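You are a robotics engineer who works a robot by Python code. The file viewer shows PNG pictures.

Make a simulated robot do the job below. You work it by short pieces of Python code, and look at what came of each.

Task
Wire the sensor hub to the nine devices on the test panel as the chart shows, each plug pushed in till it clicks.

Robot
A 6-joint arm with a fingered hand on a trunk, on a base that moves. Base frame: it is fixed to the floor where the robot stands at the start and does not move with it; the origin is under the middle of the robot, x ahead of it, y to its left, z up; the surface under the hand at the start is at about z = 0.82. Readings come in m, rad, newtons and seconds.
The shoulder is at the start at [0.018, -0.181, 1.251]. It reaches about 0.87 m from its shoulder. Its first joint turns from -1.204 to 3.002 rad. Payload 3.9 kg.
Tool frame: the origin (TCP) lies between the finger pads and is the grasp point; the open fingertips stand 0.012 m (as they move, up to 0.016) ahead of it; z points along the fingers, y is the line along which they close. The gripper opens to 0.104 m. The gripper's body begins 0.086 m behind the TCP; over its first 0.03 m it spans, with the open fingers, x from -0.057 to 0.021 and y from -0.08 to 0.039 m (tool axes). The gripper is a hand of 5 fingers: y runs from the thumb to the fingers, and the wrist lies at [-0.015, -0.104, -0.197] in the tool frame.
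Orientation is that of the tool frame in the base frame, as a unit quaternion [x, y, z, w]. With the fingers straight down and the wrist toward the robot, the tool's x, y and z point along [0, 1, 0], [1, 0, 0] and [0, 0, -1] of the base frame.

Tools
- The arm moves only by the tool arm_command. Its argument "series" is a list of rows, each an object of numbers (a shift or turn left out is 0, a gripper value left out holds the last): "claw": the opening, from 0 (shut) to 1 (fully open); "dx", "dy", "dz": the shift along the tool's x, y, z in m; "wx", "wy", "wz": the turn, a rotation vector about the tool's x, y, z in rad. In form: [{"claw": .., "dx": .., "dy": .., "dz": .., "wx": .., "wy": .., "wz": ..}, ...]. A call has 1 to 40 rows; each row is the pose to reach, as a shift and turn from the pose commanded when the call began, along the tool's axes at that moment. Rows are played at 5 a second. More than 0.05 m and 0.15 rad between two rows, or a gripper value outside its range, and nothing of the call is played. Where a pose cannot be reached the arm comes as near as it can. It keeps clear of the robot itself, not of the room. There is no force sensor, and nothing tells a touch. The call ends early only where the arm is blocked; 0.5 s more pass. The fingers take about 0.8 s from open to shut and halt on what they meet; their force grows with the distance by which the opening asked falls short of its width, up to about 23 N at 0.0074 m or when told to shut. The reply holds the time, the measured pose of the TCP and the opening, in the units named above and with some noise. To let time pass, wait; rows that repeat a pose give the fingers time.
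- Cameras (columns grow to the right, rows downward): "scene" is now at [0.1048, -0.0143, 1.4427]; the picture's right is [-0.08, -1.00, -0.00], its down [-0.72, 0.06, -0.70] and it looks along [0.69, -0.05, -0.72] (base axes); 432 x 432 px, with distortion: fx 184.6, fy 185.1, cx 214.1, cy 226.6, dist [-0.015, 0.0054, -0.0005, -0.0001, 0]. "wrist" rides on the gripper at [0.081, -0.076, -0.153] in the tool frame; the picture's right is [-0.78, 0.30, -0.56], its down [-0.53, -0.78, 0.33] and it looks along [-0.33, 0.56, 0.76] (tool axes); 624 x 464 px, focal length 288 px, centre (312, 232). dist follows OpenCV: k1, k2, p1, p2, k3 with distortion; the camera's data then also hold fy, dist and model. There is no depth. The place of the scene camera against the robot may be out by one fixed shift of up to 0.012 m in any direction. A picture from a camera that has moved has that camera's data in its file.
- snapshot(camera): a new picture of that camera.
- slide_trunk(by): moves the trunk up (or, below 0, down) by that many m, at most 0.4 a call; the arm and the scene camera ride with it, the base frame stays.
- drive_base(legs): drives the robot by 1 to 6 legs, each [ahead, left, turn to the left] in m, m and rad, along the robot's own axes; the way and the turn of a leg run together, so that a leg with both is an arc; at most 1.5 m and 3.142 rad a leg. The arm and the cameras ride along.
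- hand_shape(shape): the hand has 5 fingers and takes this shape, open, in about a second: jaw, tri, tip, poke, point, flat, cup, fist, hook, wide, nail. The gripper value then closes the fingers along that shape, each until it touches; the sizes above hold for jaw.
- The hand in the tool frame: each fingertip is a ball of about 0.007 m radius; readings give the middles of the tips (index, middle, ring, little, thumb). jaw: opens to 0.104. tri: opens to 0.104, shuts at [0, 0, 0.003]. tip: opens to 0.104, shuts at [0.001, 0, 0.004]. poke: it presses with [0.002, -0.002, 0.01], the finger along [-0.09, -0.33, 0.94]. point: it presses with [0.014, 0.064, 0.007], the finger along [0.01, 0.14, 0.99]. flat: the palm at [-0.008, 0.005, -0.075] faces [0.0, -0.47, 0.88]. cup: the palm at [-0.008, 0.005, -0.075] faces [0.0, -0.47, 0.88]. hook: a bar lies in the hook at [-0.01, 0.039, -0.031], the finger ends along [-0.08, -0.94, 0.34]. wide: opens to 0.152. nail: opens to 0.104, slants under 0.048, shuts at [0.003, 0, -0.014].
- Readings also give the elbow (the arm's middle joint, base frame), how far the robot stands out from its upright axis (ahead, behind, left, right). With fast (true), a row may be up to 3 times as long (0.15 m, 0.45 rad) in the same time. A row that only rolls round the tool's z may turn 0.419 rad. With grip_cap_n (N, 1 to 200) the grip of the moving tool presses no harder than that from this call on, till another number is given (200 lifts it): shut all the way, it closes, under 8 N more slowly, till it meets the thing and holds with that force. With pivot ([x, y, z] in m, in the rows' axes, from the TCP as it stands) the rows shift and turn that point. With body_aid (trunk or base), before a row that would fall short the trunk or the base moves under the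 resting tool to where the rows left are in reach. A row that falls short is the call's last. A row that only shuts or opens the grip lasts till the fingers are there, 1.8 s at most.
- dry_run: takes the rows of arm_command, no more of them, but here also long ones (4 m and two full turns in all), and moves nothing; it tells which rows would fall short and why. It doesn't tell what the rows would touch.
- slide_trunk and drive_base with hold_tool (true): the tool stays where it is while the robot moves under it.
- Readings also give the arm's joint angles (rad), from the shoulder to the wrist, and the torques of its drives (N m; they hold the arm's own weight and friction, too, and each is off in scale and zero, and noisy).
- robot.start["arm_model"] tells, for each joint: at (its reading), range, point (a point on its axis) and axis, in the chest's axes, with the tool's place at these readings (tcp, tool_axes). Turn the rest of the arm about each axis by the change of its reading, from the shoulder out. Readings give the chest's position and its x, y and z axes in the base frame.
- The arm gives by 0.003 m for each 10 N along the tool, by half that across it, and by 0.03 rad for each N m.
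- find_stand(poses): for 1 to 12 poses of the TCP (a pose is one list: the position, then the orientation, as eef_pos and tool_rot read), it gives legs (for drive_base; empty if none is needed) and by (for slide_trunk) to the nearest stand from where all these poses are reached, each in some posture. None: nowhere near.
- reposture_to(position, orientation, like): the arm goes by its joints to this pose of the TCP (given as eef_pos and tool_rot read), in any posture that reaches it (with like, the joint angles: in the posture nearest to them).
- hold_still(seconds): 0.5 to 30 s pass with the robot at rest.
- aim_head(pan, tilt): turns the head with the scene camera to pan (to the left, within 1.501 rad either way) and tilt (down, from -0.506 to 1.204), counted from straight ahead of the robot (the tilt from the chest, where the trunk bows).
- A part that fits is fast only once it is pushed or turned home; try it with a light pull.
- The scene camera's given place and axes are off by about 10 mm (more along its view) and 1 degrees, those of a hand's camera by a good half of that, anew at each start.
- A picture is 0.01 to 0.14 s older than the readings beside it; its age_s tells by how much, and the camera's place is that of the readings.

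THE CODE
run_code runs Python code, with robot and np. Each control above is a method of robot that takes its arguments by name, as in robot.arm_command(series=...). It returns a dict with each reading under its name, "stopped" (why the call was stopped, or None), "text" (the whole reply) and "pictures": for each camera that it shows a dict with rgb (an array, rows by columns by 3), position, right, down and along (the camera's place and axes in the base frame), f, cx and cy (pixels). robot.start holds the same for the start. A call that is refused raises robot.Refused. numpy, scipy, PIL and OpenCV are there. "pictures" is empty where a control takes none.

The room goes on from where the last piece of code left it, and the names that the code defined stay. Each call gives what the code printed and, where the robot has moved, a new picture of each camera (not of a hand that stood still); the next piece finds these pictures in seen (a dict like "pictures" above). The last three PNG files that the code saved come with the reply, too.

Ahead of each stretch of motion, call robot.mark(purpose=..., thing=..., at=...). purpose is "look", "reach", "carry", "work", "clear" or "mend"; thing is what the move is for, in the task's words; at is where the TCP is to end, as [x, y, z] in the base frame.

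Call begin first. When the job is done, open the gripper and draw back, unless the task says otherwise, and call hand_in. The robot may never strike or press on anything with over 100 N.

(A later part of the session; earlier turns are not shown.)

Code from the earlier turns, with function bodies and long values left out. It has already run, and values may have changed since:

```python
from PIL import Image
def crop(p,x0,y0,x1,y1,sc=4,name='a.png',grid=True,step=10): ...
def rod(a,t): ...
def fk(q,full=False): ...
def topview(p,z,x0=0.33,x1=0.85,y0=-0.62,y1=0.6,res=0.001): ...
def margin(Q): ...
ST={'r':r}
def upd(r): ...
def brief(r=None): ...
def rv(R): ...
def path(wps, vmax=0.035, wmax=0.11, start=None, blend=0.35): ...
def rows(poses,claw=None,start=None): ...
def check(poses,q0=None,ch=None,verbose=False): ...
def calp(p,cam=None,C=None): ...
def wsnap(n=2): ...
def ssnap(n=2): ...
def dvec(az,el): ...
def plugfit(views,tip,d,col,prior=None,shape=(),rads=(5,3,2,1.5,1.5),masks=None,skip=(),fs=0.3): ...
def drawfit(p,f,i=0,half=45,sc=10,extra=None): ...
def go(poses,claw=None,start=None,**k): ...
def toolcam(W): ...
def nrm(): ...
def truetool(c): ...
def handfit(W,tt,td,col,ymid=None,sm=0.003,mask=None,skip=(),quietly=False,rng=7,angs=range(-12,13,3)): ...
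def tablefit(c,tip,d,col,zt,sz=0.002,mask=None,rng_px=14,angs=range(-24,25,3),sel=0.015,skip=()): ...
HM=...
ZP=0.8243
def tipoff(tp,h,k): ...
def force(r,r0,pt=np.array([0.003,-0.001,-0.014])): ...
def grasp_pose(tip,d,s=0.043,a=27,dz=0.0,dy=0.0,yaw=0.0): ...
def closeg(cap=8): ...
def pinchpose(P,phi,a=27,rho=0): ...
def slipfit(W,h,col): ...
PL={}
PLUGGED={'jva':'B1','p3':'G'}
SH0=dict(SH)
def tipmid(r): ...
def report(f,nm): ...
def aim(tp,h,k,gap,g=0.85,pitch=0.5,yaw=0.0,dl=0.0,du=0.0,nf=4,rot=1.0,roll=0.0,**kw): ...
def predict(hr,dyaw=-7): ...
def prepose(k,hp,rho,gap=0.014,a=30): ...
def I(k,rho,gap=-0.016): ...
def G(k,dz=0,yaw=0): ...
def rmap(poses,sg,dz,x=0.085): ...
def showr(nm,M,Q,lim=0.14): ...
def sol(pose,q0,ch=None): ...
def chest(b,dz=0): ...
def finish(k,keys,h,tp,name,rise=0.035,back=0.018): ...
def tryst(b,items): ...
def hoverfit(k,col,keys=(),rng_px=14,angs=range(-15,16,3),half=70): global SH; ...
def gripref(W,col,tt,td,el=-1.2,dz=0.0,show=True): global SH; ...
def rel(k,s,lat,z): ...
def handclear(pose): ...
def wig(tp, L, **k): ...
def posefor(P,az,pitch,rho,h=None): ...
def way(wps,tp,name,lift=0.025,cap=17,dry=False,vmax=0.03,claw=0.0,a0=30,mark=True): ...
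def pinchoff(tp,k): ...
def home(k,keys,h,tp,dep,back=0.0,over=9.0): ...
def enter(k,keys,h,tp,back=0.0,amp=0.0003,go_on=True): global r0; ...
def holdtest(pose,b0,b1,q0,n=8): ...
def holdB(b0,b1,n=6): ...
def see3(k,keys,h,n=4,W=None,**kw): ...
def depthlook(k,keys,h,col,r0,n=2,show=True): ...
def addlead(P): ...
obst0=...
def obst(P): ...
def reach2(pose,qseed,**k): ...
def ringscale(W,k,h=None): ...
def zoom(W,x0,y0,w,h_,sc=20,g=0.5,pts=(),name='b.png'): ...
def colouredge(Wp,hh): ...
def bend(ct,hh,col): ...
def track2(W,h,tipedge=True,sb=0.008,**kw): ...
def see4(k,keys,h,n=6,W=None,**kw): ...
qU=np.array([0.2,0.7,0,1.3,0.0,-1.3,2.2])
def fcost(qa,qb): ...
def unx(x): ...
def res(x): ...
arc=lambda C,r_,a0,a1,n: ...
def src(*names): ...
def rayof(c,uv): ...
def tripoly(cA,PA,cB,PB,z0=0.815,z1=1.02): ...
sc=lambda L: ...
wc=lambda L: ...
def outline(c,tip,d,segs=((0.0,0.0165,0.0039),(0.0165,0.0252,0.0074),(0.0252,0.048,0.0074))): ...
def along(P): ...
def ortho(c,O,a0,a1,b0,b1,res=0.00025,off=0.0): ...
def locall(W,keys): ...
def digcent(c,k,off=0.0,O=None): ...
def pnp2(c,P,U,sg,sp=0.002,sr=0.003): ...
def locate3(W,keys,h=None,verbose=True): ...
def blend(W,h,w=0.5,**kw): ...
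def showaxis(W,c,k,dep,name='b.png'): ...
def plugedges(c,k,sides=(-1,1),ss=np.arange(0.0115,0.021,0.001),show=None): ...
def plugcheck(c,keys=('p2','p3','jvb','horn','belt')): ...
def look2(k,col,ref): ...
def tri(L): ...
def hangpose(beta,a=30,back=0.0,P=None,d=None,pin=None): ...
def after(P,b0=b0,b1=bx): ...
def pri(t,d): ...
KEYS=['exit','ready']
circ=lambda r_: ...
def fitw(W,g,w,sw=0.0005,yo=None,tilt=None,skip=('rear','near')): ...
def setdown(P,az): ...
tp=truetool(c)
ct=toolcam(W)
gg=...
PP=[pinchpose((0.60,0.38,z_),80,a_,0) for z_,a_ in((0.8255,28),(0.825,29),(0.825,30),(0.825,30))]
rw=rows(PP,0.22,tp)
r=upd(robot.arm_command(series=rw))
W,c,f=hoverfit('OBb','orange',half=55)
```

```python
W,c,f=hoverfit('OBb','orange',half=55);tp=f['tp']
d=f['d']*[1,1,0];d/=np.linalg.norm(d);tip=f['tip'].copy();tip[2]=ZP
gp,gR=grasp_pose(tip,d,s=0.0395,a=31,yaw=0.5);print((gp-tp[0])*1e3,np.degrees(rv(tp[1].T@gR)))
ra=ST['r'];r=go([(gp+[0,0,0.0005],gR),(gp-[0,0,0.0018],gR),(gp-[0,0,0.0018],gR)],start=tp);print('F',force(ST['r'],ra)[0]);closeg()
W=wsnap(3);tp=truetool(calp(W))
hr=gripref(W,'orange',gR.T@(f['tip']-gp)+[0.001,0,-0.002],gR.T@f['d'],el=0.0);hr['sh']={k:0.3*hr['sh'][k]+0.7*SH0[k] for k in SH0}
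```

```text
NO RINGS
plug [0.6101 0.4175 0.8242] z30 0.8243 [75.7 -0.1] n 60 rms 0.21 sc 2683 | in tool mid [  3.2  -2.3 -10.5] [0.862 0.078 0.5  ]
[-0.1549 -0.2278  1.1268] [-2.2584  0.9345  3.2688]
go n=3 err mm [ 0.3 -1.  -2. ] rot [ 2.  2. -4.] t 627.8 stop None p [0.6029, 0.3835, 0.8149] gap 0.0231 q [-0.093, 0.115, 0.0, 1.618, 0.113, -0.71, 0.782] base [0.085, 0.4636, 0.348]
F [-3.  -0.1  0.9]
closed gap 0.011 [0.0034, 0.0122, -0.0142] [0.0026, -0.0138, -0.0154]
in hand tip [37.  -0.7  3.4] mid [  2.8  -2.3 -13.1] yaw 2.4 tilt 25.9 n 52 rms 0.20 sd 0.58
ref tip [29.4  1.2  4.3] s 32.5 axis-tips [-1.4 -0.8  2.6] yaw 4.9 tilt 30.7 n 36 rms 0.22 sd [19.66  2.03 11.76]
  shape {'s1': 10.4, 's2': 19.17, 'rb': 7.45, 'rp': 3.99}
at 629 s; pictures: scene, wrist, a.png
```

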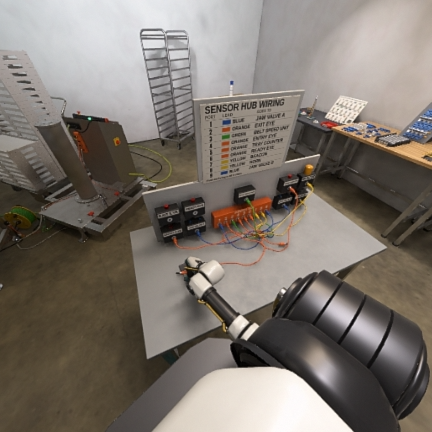

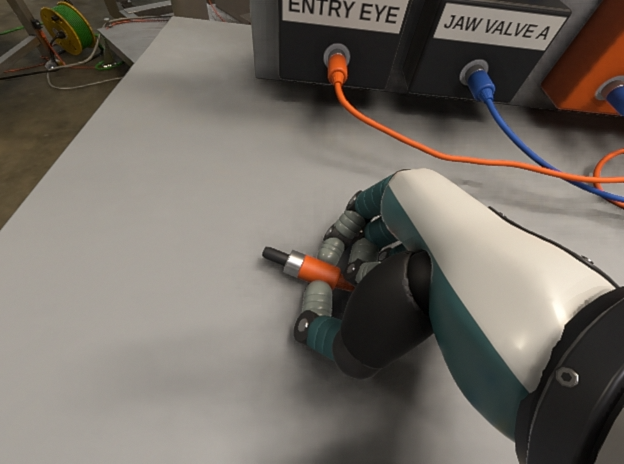

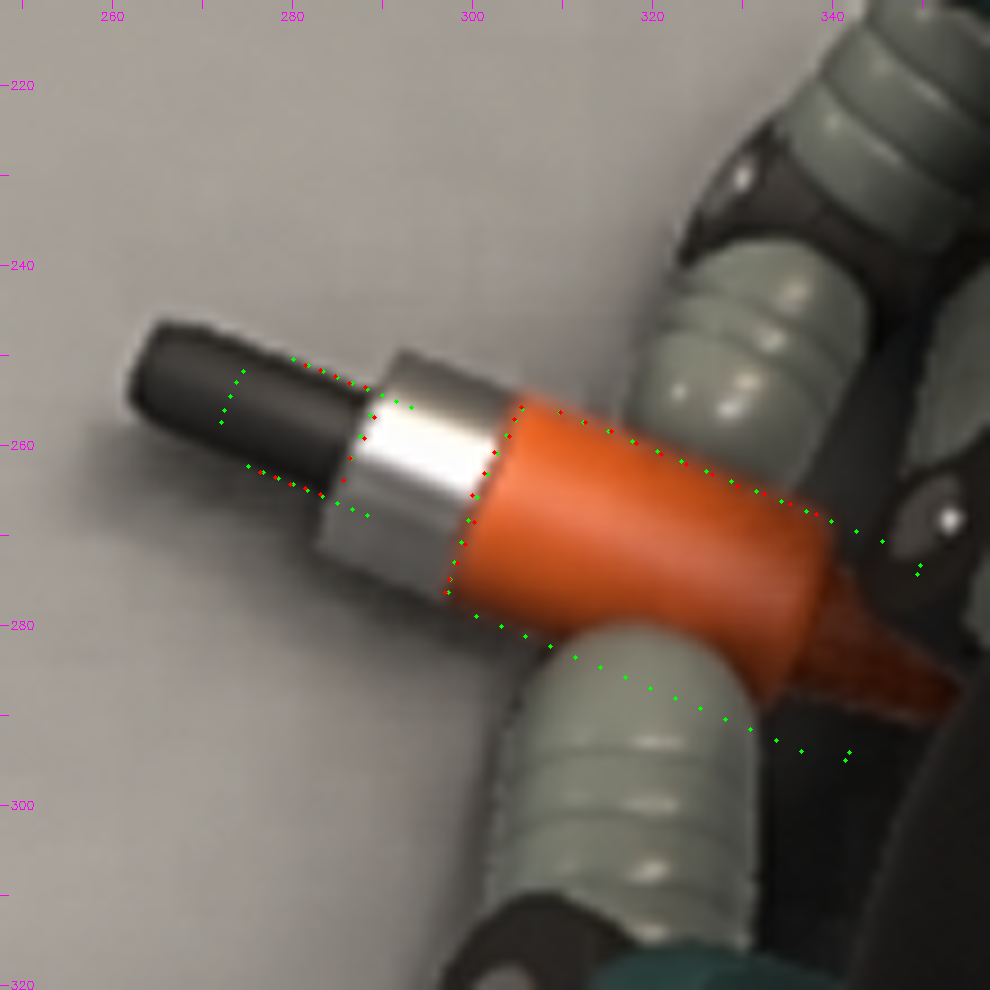

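```python
SH=dict(SH0);ct=toolcam(W);fm=tipmid(W['rd'])
def pri(t,d):
    s=(t-fm)@d;e=t-s*d-fm;nn=np.array([-d[2],0,d[0]])/np.hypot(d[0],d[2]);return [(e[1]+0.0010)/0.0007,(e@nn-0.0018)/0.001]
d0=np.array([np.cos(np.radians(25.9)),0.042,np.sin(np.radians(25.9))]);d0/=np.linalg.norm(d0)
g=plugfit([ct],np.array([0.037,-0.0007,0.0034]),d0,'orange',prior=pri,masks=[HM],skip=('rear','near'),rads=(2,1.5,1.5));g['cW']=ct;g['mid']=g['tip']-0.038*g['d'];g['fm']=fm;g['col']='orange';report(g,'ref');print('bend',np.degrees(bend(ct,g,'orange')[:2]))
hr=dict(g);hr['sh']=dict(SH0);hp=predict(hr,-2);pre=prepose('exit',hp,25,0.032)
wps=[pinchpose((0.60,0.38,0.85),76,29,0),pinchpose((0.622,0.38,0.915),50,27,12),pinchpose((0.675,0.38,0.975),12,26,23),pre]
PP=path(wps,vmax=0.03,wmax=0.125,start=tp);print(len(PP),check(PP));x=robot.dry_run(series=rows(PP,0.0,tp));print(x['text'][:100]);assert 'every row' in x['text']
robot.mark(purpose='carry',thing='orange plug of the port 2 lead to the exit eye',at=pre[0].tolist())
r=go(PP,claw=0.0,start=tp,grip_cap_n=17);print(r['fingertips'][0],r['fingertips'][4])
W,c,h,tp=see4('exit',KEYS,hp)
```

```text
ref tip [36.9 -0.6  3.6] s 38.5 axis-tips [-0.8 -1.2  1.8] yaw 2.2 tilt 25.5 n 52 rms 0.20 sd [0.14 0.21 0.38]
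bend [3.8872 2.0221]
14 {'ok': True, 'marg': np.float64(0.34), 'step': np.float64(0.13), 'arm': np.float64(0.122), 'hand': np.float64(0.016), 'q': array([ 0.51, -0.01,  0.  ,  1.41, -0.36, -1.67,  2.09])}
every row is in reach
fingertips at the last pose, as now bent (base frame): [[0.712, 0.364, 0.982],
go n=14 err mm [ 2.2 -1.1 -1.1] rot [-1. -1.  0.] t 632.5 stop None p [0.7147, 0.3812, 0.9754] gap 0.0091 q [0.506, -0.021, 0.0, 1.433, -0.38, -1.682, 2.084] base [0.085, 0.4636, 0.348]
[0.0033, 0.0113, -0.0128] [0.0024, -0.0131, -0.0158]
track tip [36.1 -4.7  4.6] s 38.3 axis-tips [-0.9 -1.8  1.5] yaw -3.1 tilt 27.1 n 52 rms 0.28 sd [0.13 0.16 0.29]
   tip off ref plane: free 1.3 used 1.3 (tip edges 5)
  with bend -1.4 (sd 0.05, bias 0.9) tip [36.5 -5.1  4.1] s 38.4 axis-tips [-1.1 -1.4  2.2] yaw -4.2 tilt 25.0 n 52 rms 0.31 sd [0.12 0.16 0.29]
rings {'exit': 0.01, 'ready': 0.01} e [ 0.3 -1.1 -0.8  0.4  0.1  0.9] sd z 0.4
tip vs exit: gap 32.5 left -0.5 up 0.2 | axis yaw 1.7 pitch 1.9
at 633 s; pictures: scene, wrist, a.png
```

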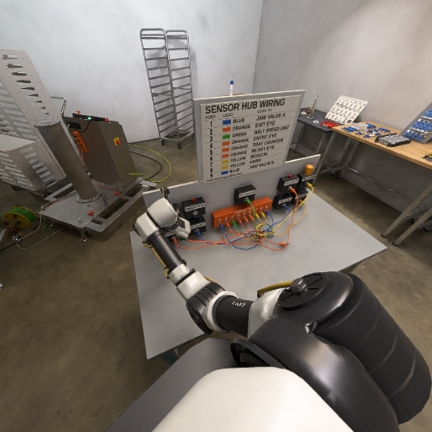

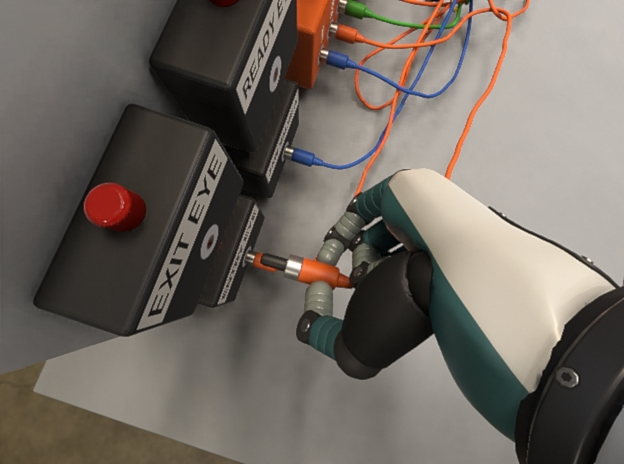

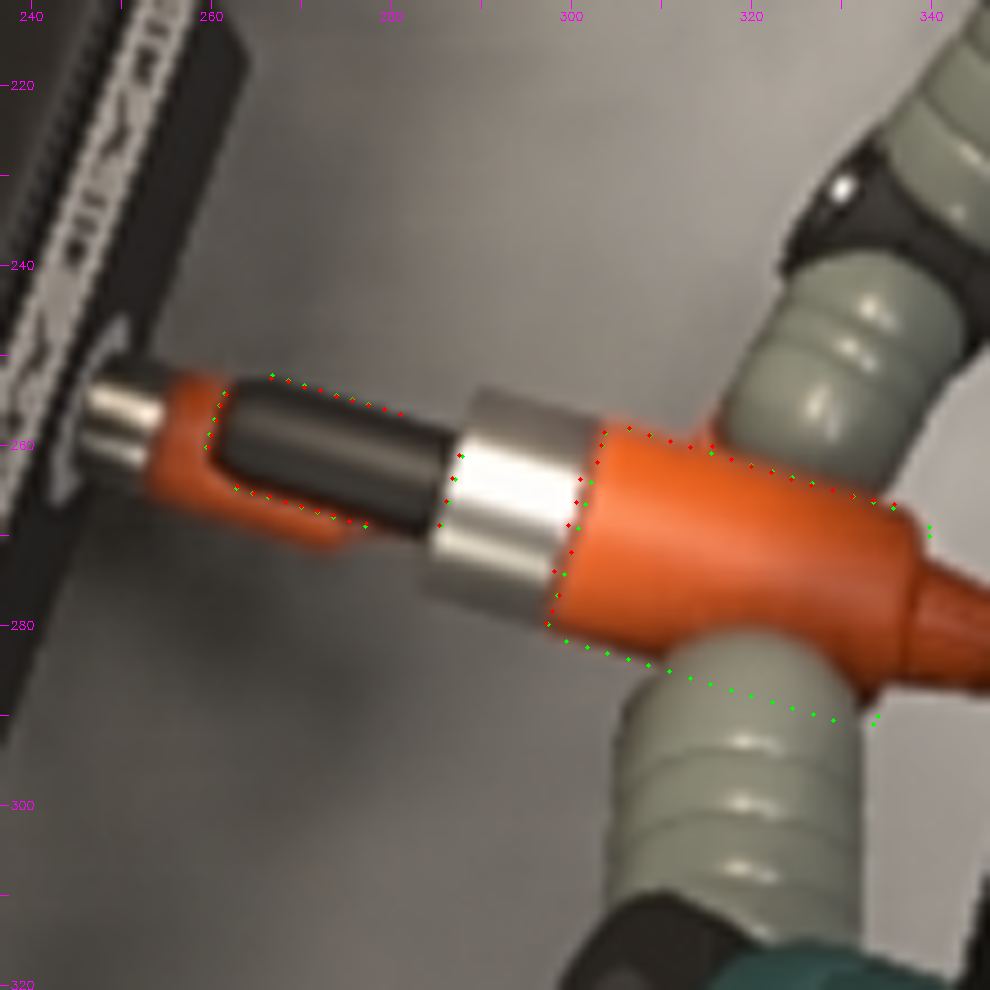

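```python
h=blend(W,h,0.9);hA=dict(h);WA=W;bA=bend(toolcam(W),h,'orange');print(np.degrees(bA[:2]),tipoff(tp,h,'exit')*1e3)
robot.mark(purpose='work',thing='orange plug into the exit eye',at=(tp[0]+0.048*nrm()).tolist())
r=aim(tp,h,'exit',0.005,g=0.97,pitch=1.5,yaw=0.0,nf=5);print(r['finger_gap'])
W=wsnap(6);hh=slipfit(W,h,'orange');c=locate3(W,KEYS,hh);tp=truetool(c)
print('tip',(hh['tip']*1e3).round(1),(h['tip']*1e3).round(1),'bend',np.degrees(bend(toolcam(W),hh,'orange')[:2]).round(1),'off',(tipoff(tp,hh,'exit')*1e3).round(1),(tipoff(tp,h,'exit')*1e3).round(1),pinchoff(tp,'exit').round(1))
Image.fromarray(np.vstack([zoom(WA,250,243,100,50,sc=10,g=0.7,name=None),zoom(W,250,243,100,50,sc=10,g=0.7,name=None)])).save('a.png')
```

```text
track tip [36.1 -4.7  4.6] s 38.3 axis-tips [-0.9 -1.8  1.5] yaw -3.1 tilt 27.1 n 52 rms 0.28 sd [0.13 0.16 0.29]
   tip off ref plane: free 1.3 used 1.3 (tip edges 5)
[-0.7327  0.7317] [32.6172 -0.5785 -0.4826]
min hand clear 0.045 seated 0.02
go n=6 err mm [-0.1 -3.7 -0.2] rot [-1.  4.  2.] t 634.7 stop None p [0.7439, 0.3837, 0.9737] gap 0.0091 q [0.576, -0.009, 0.0, 1.302, -0.38, -1.609, 2.131] base [0.085, 0.4636, 0.348]
  tips [0.0033, 0.0113, -0.0128] [0.0024, -0.0131, -0.0158]
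0.0091
rings {'exit': 0.0, 'ready': 0.0} e [ 1.4 -1.3  0.2  0.5  0.5  0. ] sd z 0.3
tip [36.2 -3.5  4.6] [36.1 -4.8  4.6] bend [-0.5  1.8] off [ 4.3 -0.9 -1.1] [ 4.4  0.2 -0.6] [-42.7  -0.9  -3.7]
at 635 s; pictures: scene, wrist, a.png
```

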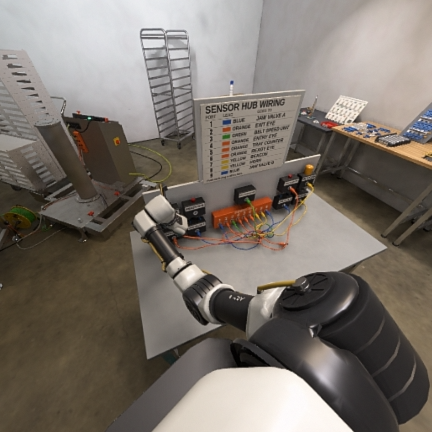

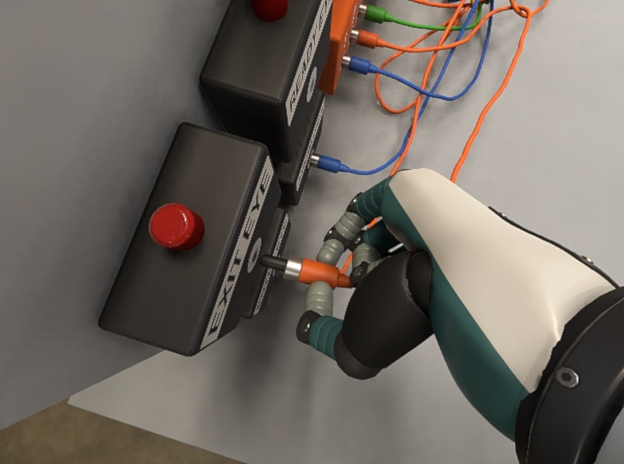

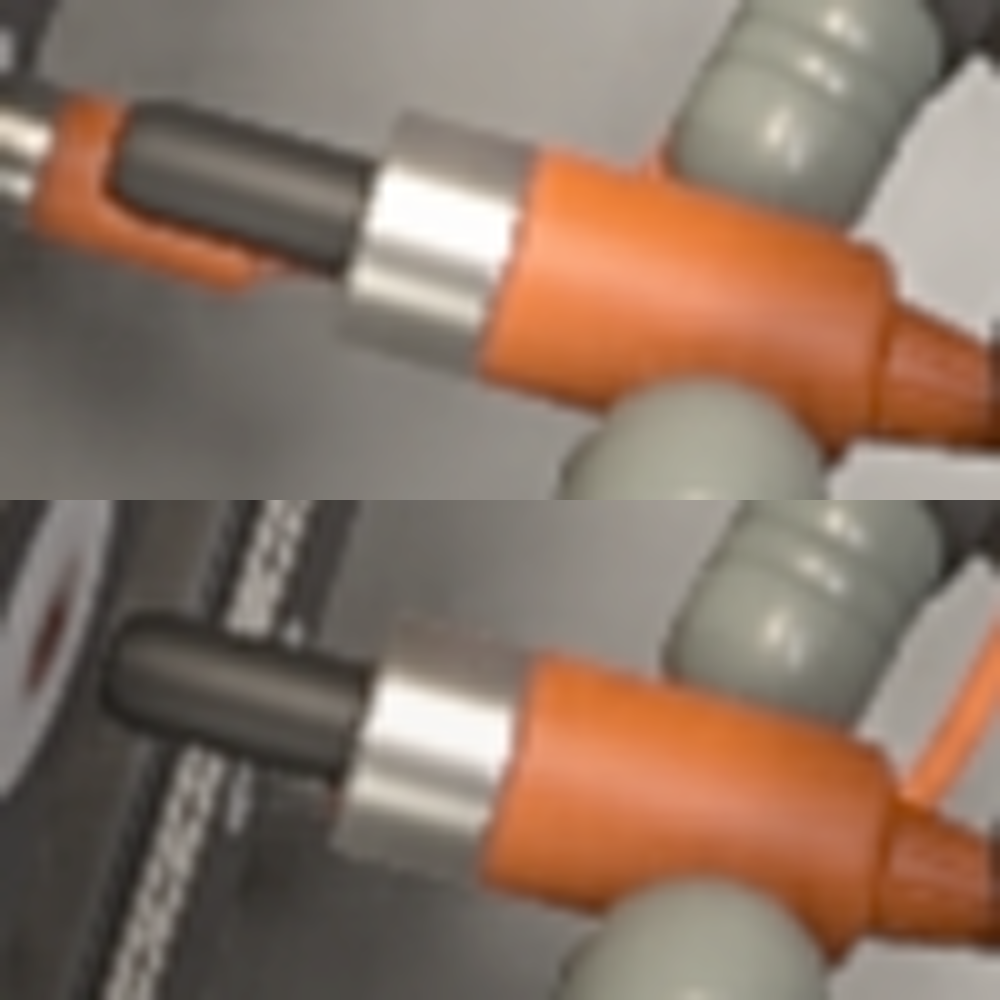

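```python
h['tip']=h['tip']+[0,-0.0002,0]
W,c,tp,dep=enter('exit',KEYS,h,tp,back=3.0,go_on=False);print(pinchoff(tp,'exit'));showaxis(W,c,'exit',dep,'a.png')
```

```text
{'ok': True, 'marg': np.float64(0.42), 'step': np.float64(0.05), 'arm': np.float64(0.121), 'hand': np.float64(0.035), 'q': array([ 0.6 ,  0.01,  0.  ,  1.25, -0.35, -1.58,  2.14])} {'ok': True, 'marg': np.float64(0.42), 'step': np.float64(0.11), 'arm': np.float64(0.111), 'hand': np.float64(0.023), 'q': array([ 0.63,  0.02,  0.  ,  1.19, -0.37, -1.54,  2.18])}
go n=6 err mm [ 1.5 -2.8 -0.9] rot [-1. -2. -3.] t 638.6 stop None p [0.7517, 0.3824, 0.9744] gap 0.0091 q [0.599, 0.0, 0.0, 1.264, -0.372, -1.593, 2.135] base [0.085, 0.4636, 0.348]
  tips [0.0033, 0.0113, -0.0128] [0.0024, -0.0131, -0.0158]
depth 2.8 | slip 0.5 yaw -1.2 | tip left -0.1 up 0.2 | rms 0.38 rings ['exit', 'ready'] | F [1.8 0.1 0.8]
[-35.125   -1.9246  -3.2754]
at 639 s; pictures: scene, wrist, a.png
```

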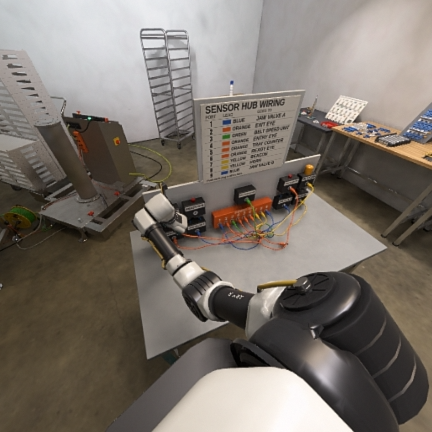

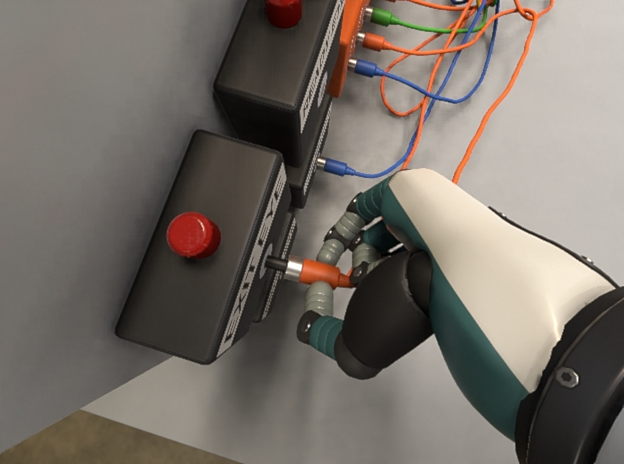

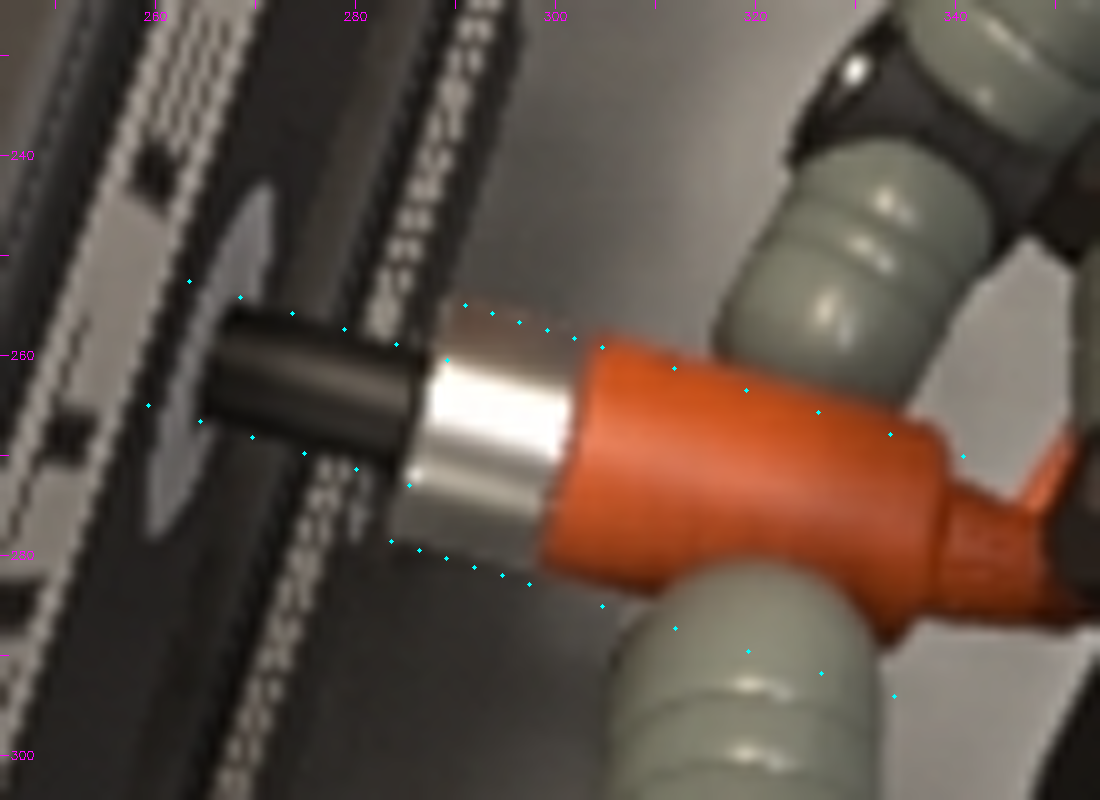

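```python
L=[(1.0,0.6,0.8,1.0,0),(2.3,1.2,1.5,2.0,0),(5,1.4,1.7,3,0),(8,1.8,2.0,3,0),(11,2.2,2.3,3,0),(13.5,2.5,2.5,3,0)]
r=wig(tp,L,claw=0.0,grip_cap_n=23)
h['d']=rod(np.array([0,1.,0]),np.radians(-3))@h['d'];h['tip']=h['mid']+0.038*h['d']
W,c,hh,tp,dep=look2('exit','orange',h);print(handclear(tp))
```

```text
go n=6 err mm [ 5.6 -1.1 -0.5] rot [-1.  1. -8.] t 640.1 stop None p [0.7604, 0.3828, 0.9766] gap 0.0085 q [0.609, -0.005, 0.0, 1.229, -0.394, -1.539, 2.182] base [0.0849, 0.4636, 0.348]
  tips [0.0028, 0.0113, -0.0139] [0.0014, -0.0126, -0.0155]
depth 9.5 | tip left 0.3 up 1.4 | rms 0.42 rings ['exit', 'ready'] | F [11.  2.  1.]
pinch fwd,left,up [-27.7  -0.2  -1.5] yaw -0.2
[0.056 0.091 0.044 0.03  0.074 0.034 0.035 0.037]
at 640 s; pictures: scene, wrist, a.png
```

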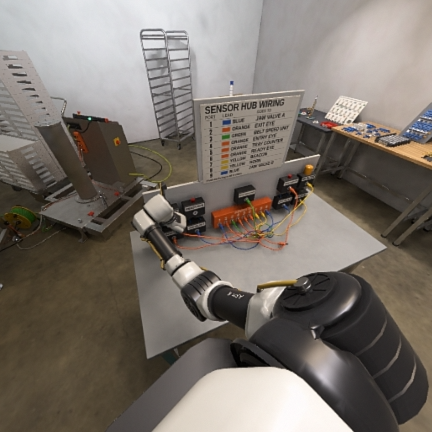

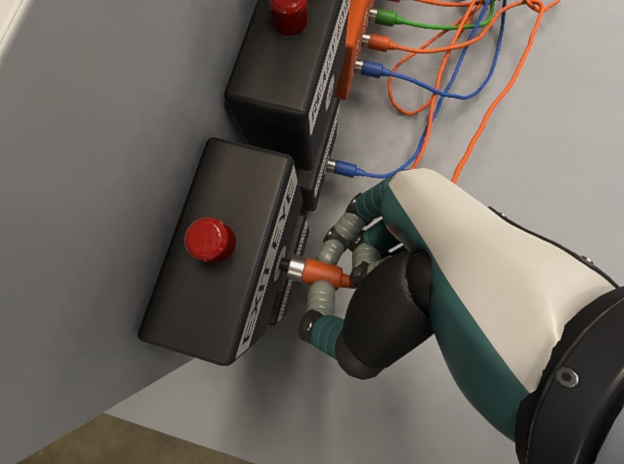

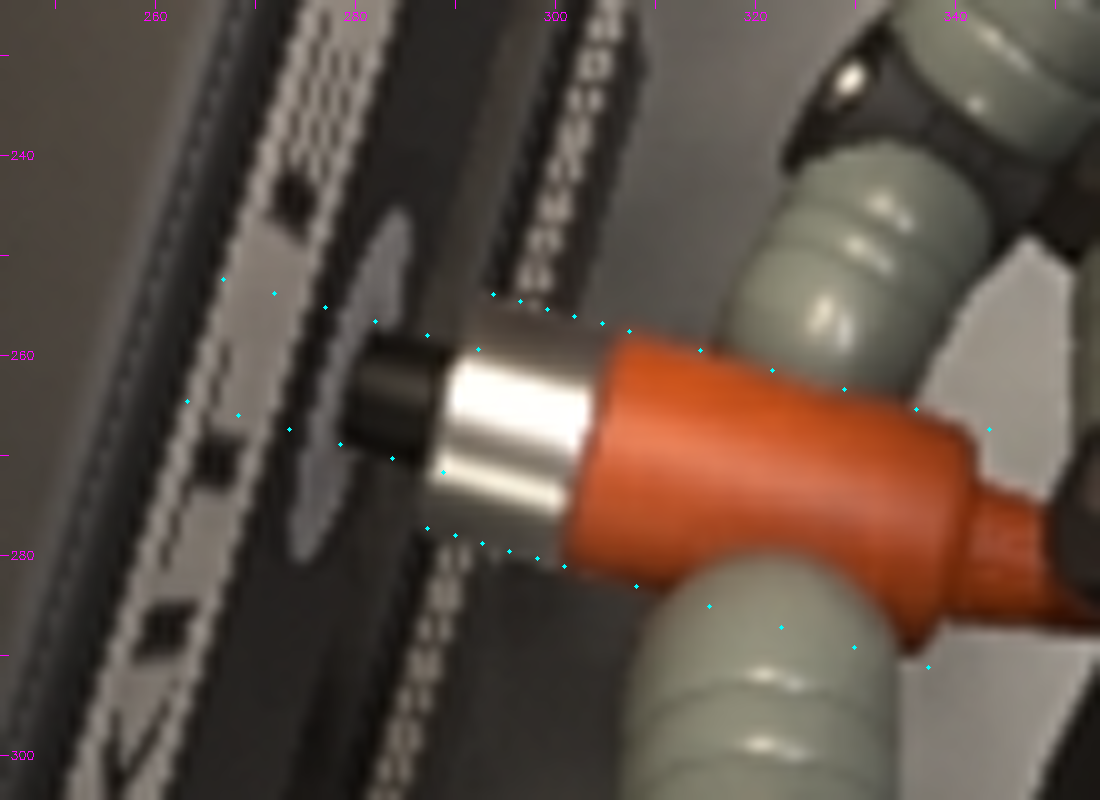

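```python
r=wig(tp,[(2.5,0.2,0.3,0,0),(5,0.5,0.5,0,0),(7.5,0.8,0.6,0,0),(9.5,1.0,0.7,0,0),(9.5,1.0,0.7,0,0)],claw=0.0,grip_cap_n=23)
W,c,hh,tp,dep=look2('exit','orange',h);print(handclear(tp))
```

```text
go n=5 err mm [ 2.  -1.1  0.1] rot [ 4. -3.  0.] t 641.1 stop None p [0.7682, 0.3833, 0.9761] gap 0.0088 q [0.635, -0.002, 0.0, 1.182, -0.396, -1.52, 2.192] base [0.0849, 0.4636, 0.348]
  tips [0.0028, 0.0113, -0.0139] [-0.0003, -0.0118, -0.0163]
depth 16.3 | tip left -0.2 up 1.3 | rms 0.57 rings ['exit', 'ready'] | F [16.6  2.3  2.5]
pinch fwd,left,up [-21.4  -0.7  -1.8] yaw -0.5
[0.05  0.085 0.037 0.023 0.067 0.027 0.028 0.03 ]
at 641 s; pictures: scene, wrist, a.png
```

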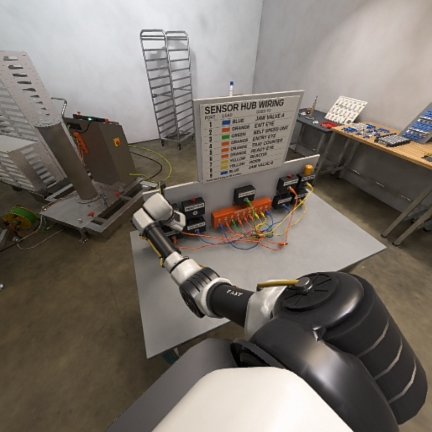

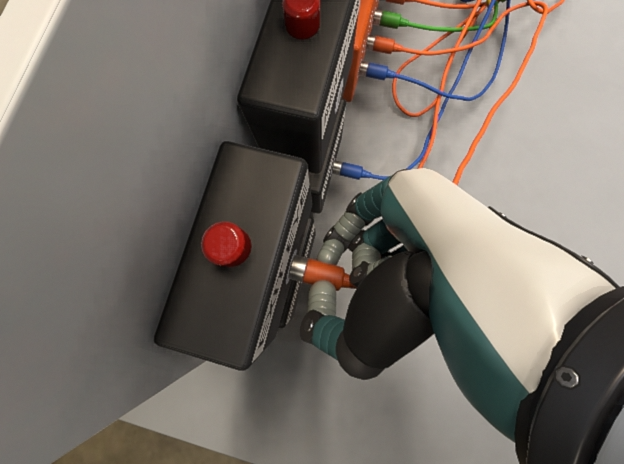

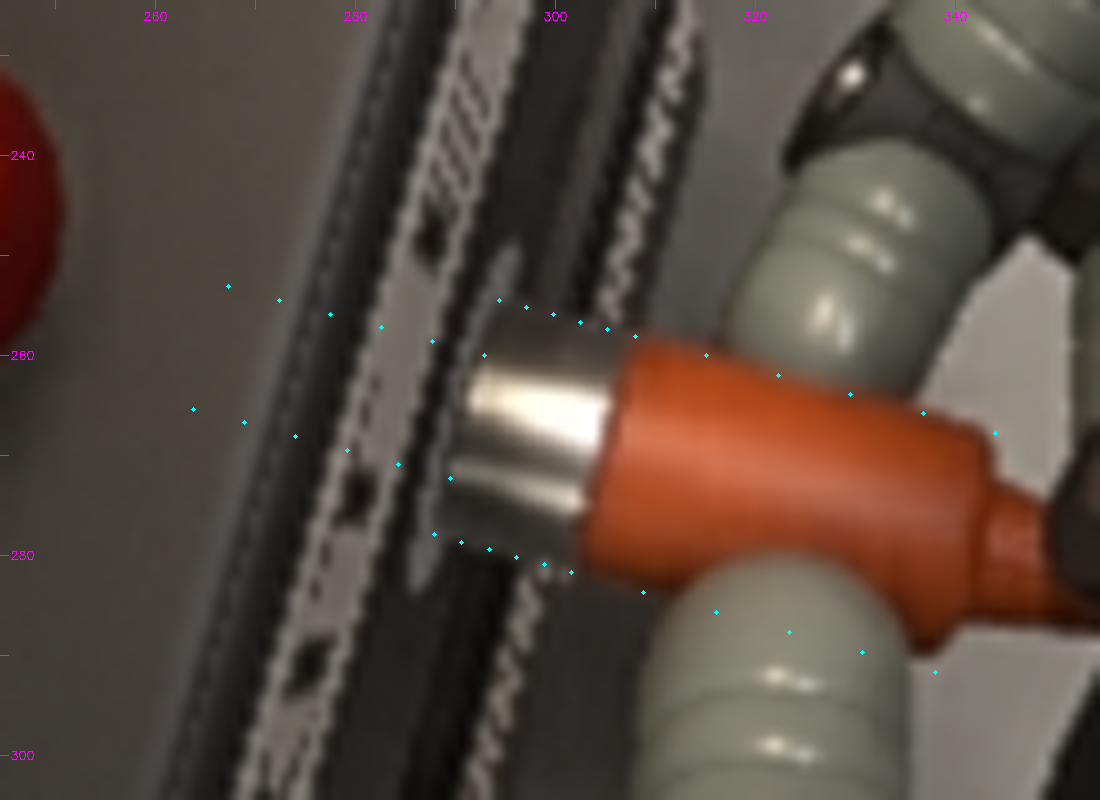

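```python
W,c,tp=finish('exit',KEYS,h,tp,'OB',0.035,0.018)
print(PLUGGED)
S=ssnap(12);cS=calp(S)
Image.fromarray(topview(cS,0.826,0.42,0.80,-0.33,0.22,0.0005)).save('b.png')
```

```text
go n=3 err mm [-11.4  -3.8  -2.4] rot [-3. -1.  5.] t 642.1 stop None p [0.7671, 0.3834, 0.9765] gap 0.0083 q [0.611, -0.005, 0.0, 1.229, -0.401, -1.532, 2.183] base [0.0853, 0.4636, 0.348]
depth 16.1 | slip 0.6 yaw 1.1 | tip left -0.2 up 1.5 | rms 0.38 rings ['exit', 'ready'] | F [-4.2  1.7  1.5]
go n=5 err mm [ 1.9 -2.7 -0.6] rot [-2.  0.  1.] t 643.7 stop None p [0.7438, 0.3687, 1.0079] gap 0.0239 q [0.564, 0.01, 0.0, 1.414, -0.387, -1.66, 2.126] base [0.085, 0.4636, 0.348]
HELD, released
rings {'ready': 0.0} e [ 0.7 -0.8 -0.3  0.5  0.3  0.1]
{'jva': 'B1', 'p3': 'G', 'p4': 'OD', 'p5': 'OA', 'p6': 'OC', 'p7': 'Y2', 'p8': 'Y1', 'p9': 'B2', 'entry': 'OD', 'jvb': 'B2', 'horn': 'Y1', 'tray': 'OA', 'beacon': 'Y2', 'belt': 'G', 'p2': 'OB', 'p1': 'B1', 'exit': 'OB'}
at 644 s; pictures: scene, wrist, a.png, b.png
```

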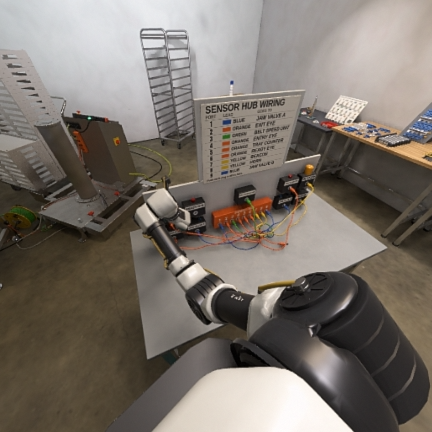

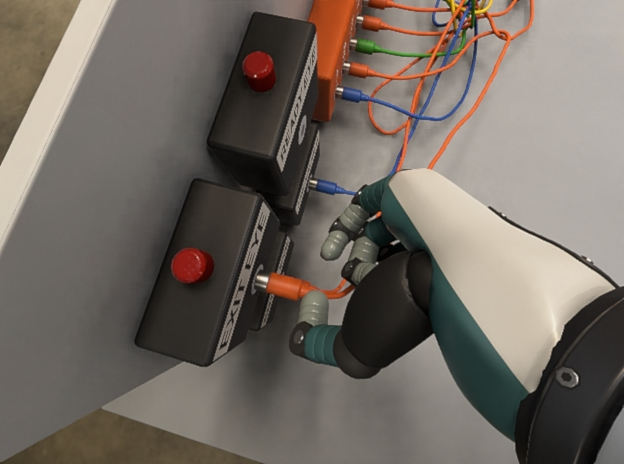

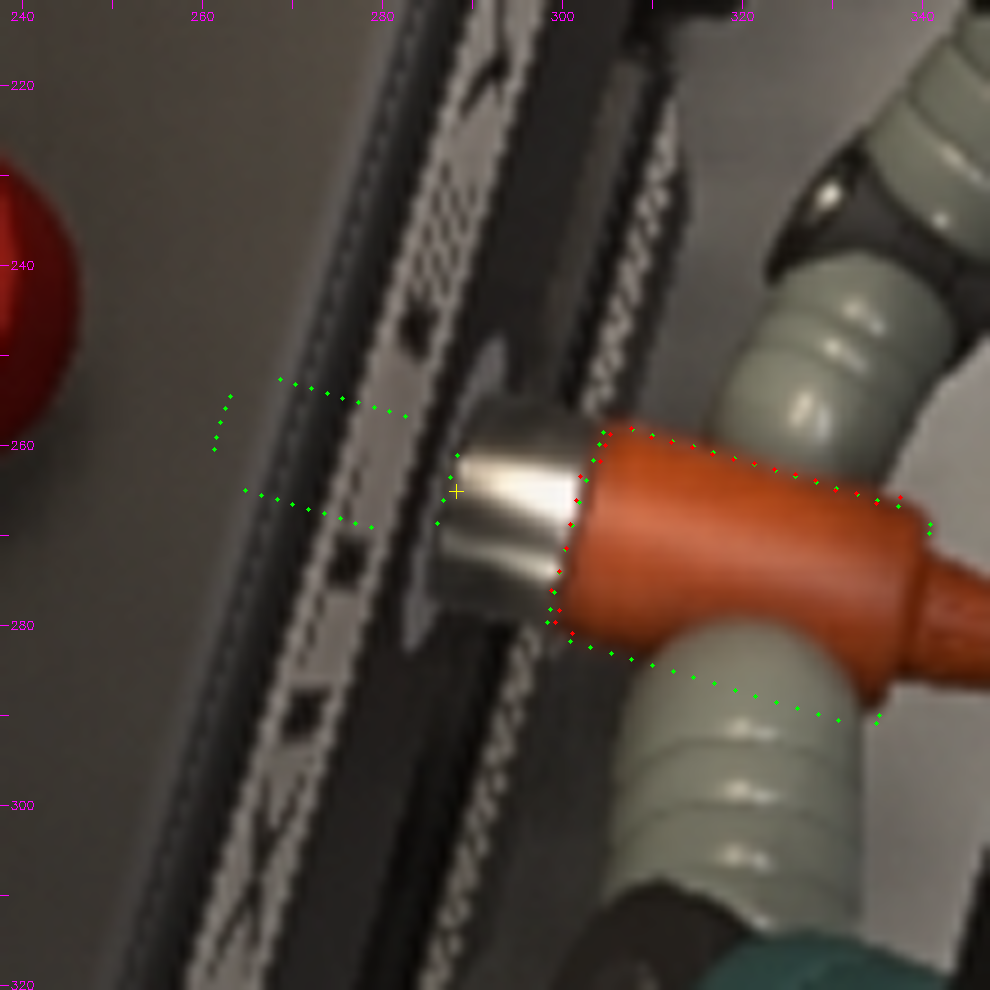

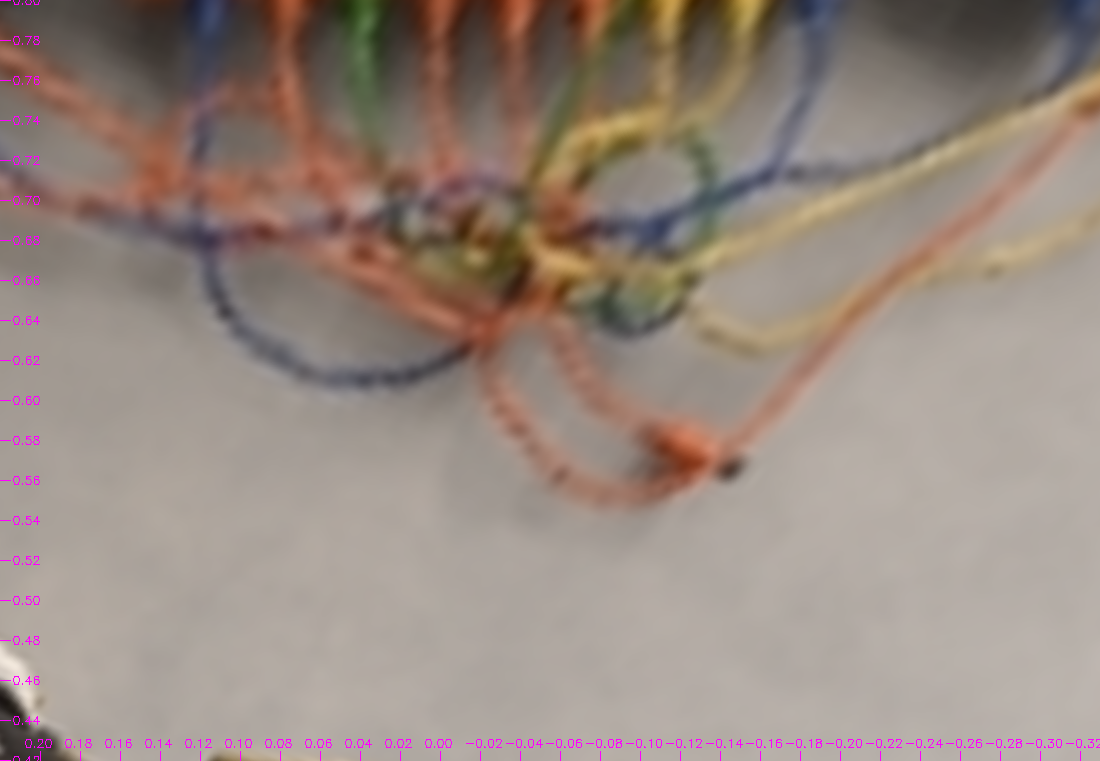

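```python
addlead([(0.75,0.378,0.987),(0.715,0.37,0.983),(0.695,0.33,0.965),(0.675,0.22,0.92),(0.65,0.10,0.885),(0.62,0.0,0.87)])
PL['OCb']=(np.array([0.562,-0.152,ZP]),dvec(np.radians(-115),0));hp=predict(hr,-2)
for nm,ps in [('OCb',[G('OCb'),G('OCb',0.04)]),('OCb-10',[G('OCb',0,-10),G('OCb',0.04,-10)]),('ready',[I('ready',22),I('ready',22,0.03)])]:
    showr(nm,*rmap(ps,-1,0.1))
qC=[0.3,0.8,0,1.0,1.5,-1.3,-2.3]
for b in [(0.085,0.1,45),(0.085,0.16,45),(0.085,0.1,55),(0.085,0.2,55),(0.085,0.0,60),(0.085,0.1,65),(0.085,0.2,65),(0.085,0.3,60)]:
    b=np.array([b[0],b[1],np.radians(b[2])]);q=tryst(b,[(I('ready',22,0.03),qU),(I('ready',22),qU),(G('OCb',0.06),qC),(G('OCb'),qC)]);print('     ',q.round(2))
```

```text
OCb     | h60 0.04..0.24 q5 1.5 q7 -2.0 | h75 -0.16..0.04 q5 1.7 q7 -1.7 | h90 -0.32..-0.12 q5 1.8 q7 -1.6
OCb-10  | h60 -0.00..0.20 q5 1.6 q7 -1.9 | h75 0.20..0.20 q5 1.9 q7 -2.4 | h75 -0.24..0.04 q5 1.7 q7 -1.5 | h90 -0.32..-0.16 q5 1.9 q7 -1.5
ready   | h22 0.32..0.80 q5 0.1 q7 2.0 | h30 0.24..0.60 q5 -0.1 q7 2.2 | h45 0.32..0.36 q5 0.1 q7 2.5 | h45 0.08..0.20 q5 -0.4 q7 2.5 | h60 -0.04..-0.00 q5 -0.4 q7 2.7 | h75 -0.08..-0.08 q5 -0.1 q7 2.8
[0.085 0.1  ] 45 ok m0.23 q2 0.02 cl0.144 | ok m0.34 q2 0.08 cl0.099 | NO m0.00 q2 0.79 cl0.019 | NO m0.00 q2 0.64 cl-0.026
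      [ 0.26  0.64  0.    0.87  0.83 -2.01 -2.14]
[0.085 0.16 ] 45 ok m0.17 q2 0.13 cl0.144 | ok m0.27 q2 0.18 cl0.099 | NO m0.00 q2 0.89 cl0.021 | ok m0.01 q2 0.71 cl-0.030
      [ 0.22  0.71  0.    0.78  0.85 -2.   -2.27]
[0.085 0.1  ] 55 ok m0.12 q2 0.24 cl0.144 | ok m0.22 q2 0.30 cl0.099 | ok m0.16 q2 1.08 cl0.021 | ok m0.09 q2 0.85 cl-0.019
      [-0.09  0.85  0.    1.06  1.25 -1.91 -2.  ]
[0.085 0.2  ] 55 ok m0.06 q2 0.51 cl0.144 | ok m0.15 q2 0.54 cl0.099 | ok m0.30 q2 1.20 cl0.021 | ok m0.18 q2 0.93 cl-0.029
      [-0.17  0.93  0.    0.85  1.28 -1.83 -2.25]
[0.085 0.   ] 60 ok m0.19 q2 0.18 cl0.144 | ok m0.31 q2 0.23 cl0.099 | ok m0.14 q2 1.01 cl0.021 | ok m0.09 q2 0.80 cl-0.010
      [-0.05  0.8   0.    1.14  1.3  -1.92 -1.8 ]
[0.085 0.1  ] 65 ok m0.03 q2 0.52 cl0.144 | ok m0.13 q2 0.57 cl0.099 | ok m0.30 q2 1.37 cl0.021 | ok m0.35 q2 1.02 cl-0.018
      [-0.46  1.02  0.    1.13  1.64 -1.66 -1.98]
[0.085 0.2  ] 65 NO m0.00 q2 1.06 cl0.144 | NO m0.00 q2 0.99 cl0.099 | ok m0.14 q2 1.34 cl0.017 | ok m0.38 q2 1.03 cl-0.030
      [-0.54  1.03  0.    0.89  1.66 -1.63 -2.26]
[0.085 0.3  ] 60 NO m0.00 q2 1.44 cl0.166 | NO m0.00 q2 1.11 cl0.116 | ok m0.37 q2 1.16 cl0.007 | NO m-0.14 q2 0.91 cl-0.018
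      [-0.05  0.91  0.    0.21  1.14 -1.74 -2.75]
at 644 s; pictures: none, as the robot has not moved
```

```python
def armpts(q,ch):
    c,Rc_=ch;p,R,pts,axs=fk(q,True);pts=pts@Rc_.T+c;j6=pts[4];j5end=pts[3]+Rc_@axs[3]*((pts[4]-pts[3])@(Rc_@axs[3]));return np.array([pts[2],pts[3],j5end,j6,pts[5]])
b=np.array([0.085,0.12,np.radians(60)]);ch=chest(b,0.1)
for az,a in[(-115,30),(-115,24),(-115,18),(-125,30),(-125,26),(-135,30),(-145,30)]:
    ps=pinchpose((0.579,-0.116,ZP),az,a,0);q,ok=sol(ps,qC,ch);A=armpts(q,ch)
    print(az,a,ok,round(margin(q),2),'j6',A[3].round(3),'j5end',A[2].round(3),'rigid',obst0(A[2:4]).round(3),'leads',obst(A[2:4]).round(3),'hand',handclear(ps)[:3])
f_=tablefit(cS,*PL['OCb'],'orange',ZP,0.0005,rng_px=3,angs=range(-20,21,4)) if False else None
crop(S,255,225,305,260,sc=22,name='a.png',step=5)
```

```text
-115 30 True 0.24 j6 [ 0.717 -0.061  0.978] j5end [ 0.694 -0.007  0.994] rigid [0.053 0.054] leads [0.03  0.054] hand [0.124 0.01  0.034]
-115 24 True 0.37 j6 [ 0.71  -0.077  0.988] j5end [ 0.688 -0.022  1.007] rigid [0.062 0.07 ] leads [0.043 0.07 ] hand [0.123 0.023 0.04 ]
-115 18 True 0.51 j6 [ 0.703 -0.093  0.997] j5end [ 0.682 -0.038  1.017] rigid [0.074 0.088] leads [0.06  0.087] hand [0.116 0.037 0.045]
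-125 30 True 0.27 j6 [ 0.725 -0.086  0.978] j5end [ 0.709 -0.029  0.996] rigid [0.042 0.068] leads [0.028 0.068] hand [0.123 0.028 0.034]
-125 26 True 0.36 j6 [ 0.718 -0.095  0.985] j5end [ 0.703 -0.039  1.005] rigid [0.053 0.077] leads [0.043 0.077] hand [0.123 0.035 0.038]
-135 30 True 0.3 j6 [ 0.728 -0.112  0.978] j5end [ 0.72  -0.054  0.998] rigid [0.048 0.078] leads [0.048 0.078] hand [0.122 0.047 0.034]
-145 30 True 0.34 j6 [ 0.726 -0.138  0.978] j5end [ 0.726 -0.08   1.   ] rigid [0.065 0.081] leads [0.065 0.081] hand [0.122 0.046 0.028]
at 644 s; pictures: a.png
```

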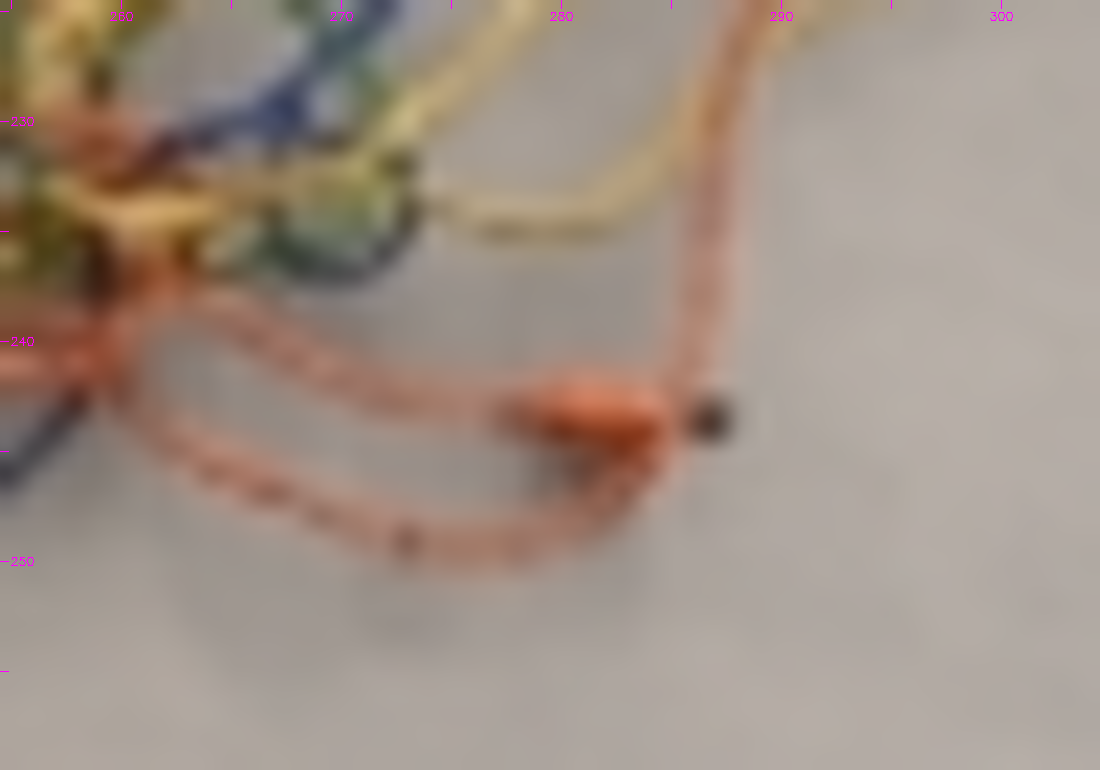

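```python
CW=[((0.579,-0.116,ZP),245,-12,0),((0.579,-0.116,0.865),245,-12,0),((0.555,-0.11,0.90),222,5,0),((0.51,-0.05,0.935),185,15,0),((0.50,0.05,0.96),150,18,4),((0.535,0.16,0.985),120,18,8),((0.585,0.25,1.0),98,15,10),((0.63,0.275,1.0),55,5,16),((0.69,0.265,0.99),15,0,20)]
def pathtest(b,ws,q0,extra=()):
    ch=chest(b,0.1);q=np.array(q0,float);o=[]
    for ps in [pinchpose(w[0],w[1],30+w[2],w[3]) for w in ws]+list(extra):
        q,ok=sol(ps,q,ch);o.append((margin(q) if ok and q[5]<0 else -1,q[1]))
    o=np.array(o);print(np.round(b[:2],2),round(np.degrees(b[2])),'m',o[:,0].round(2),'q2 %.2f..%.2f'%(o[:,1].min(),o[:,1].max()))
for b in [(0.085,0.12,60),(0.085,0.05,55),(0.085,0.1,50),(0.085,0.16,45),(0.085,0.2,42),(0.085,0.24,38),(0.085,0.28,35),(0.085,0.32,30),(0.085,0.4,25)]:
    pathtest(np.array([b[0],b[1],np.radians(b[2])]),CW,qC,[I('ready',22,0.02),I('ready',22,-0.022)])
```

```text
[0.08 0.12] 60 m [ 0.51  0.33  0.35 -1.   -1.   -1.   -1.   -1.   -1.   -1.   -1.  ] q2 1.11..2.57
[0.08 0.05] 55 m [ 0.27  0.35  0.29  0.14 -1.   -1.   -1.   -1.   -1.   -1.   -1.  ] q2 0.92..2.57
[0.08 0.1 ] 50 m [ 0.19  0.24  0.16  0.33 -1.   -1.   -1.   -1.   -1.   -1.   -1.  ] q2 0.88..2.57
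[0.08 0.16] 45 m [ 0.13  0.13  0.03  0.5  -1.   -1.   -1.   -1.   -1.   -1.   -1.  ] q2 0.84..2.57
[0.08 0.2 ] 42 m [ 0.1   0.08 -1.    0.4  -1.   -1.   -1.   -1.   -1.   -1.   -1.  ] q2 0.82..2.57
[0.08 0.24] 38 m [ 0.15  0.01 -1.    0.21 -1.   -1.   -1.   -1.   -1.   -1.   -1.  ] q2 0.75..2.57
[0.08 0.28] 35 m [-1.    0.04 -1.   -1.   -1.   -1.   -1.   -1.   -1.   -1.   -1.  ] q2 0.74..1.97
[0.08 0.32] 30 m [-1.   -1.   -1.   -1.    0.33 -1.   -1.   -1.   -1.   -1.   -1.  ] q2 0.70..2.57
[0.08 0.4 ] 25 m [-1. -1. -1. -1. -1. -1. -1. -1. -1. -1. -1.] q2 0.67..1.92
at 644 s; pictures: none, as the robot has not moved
```

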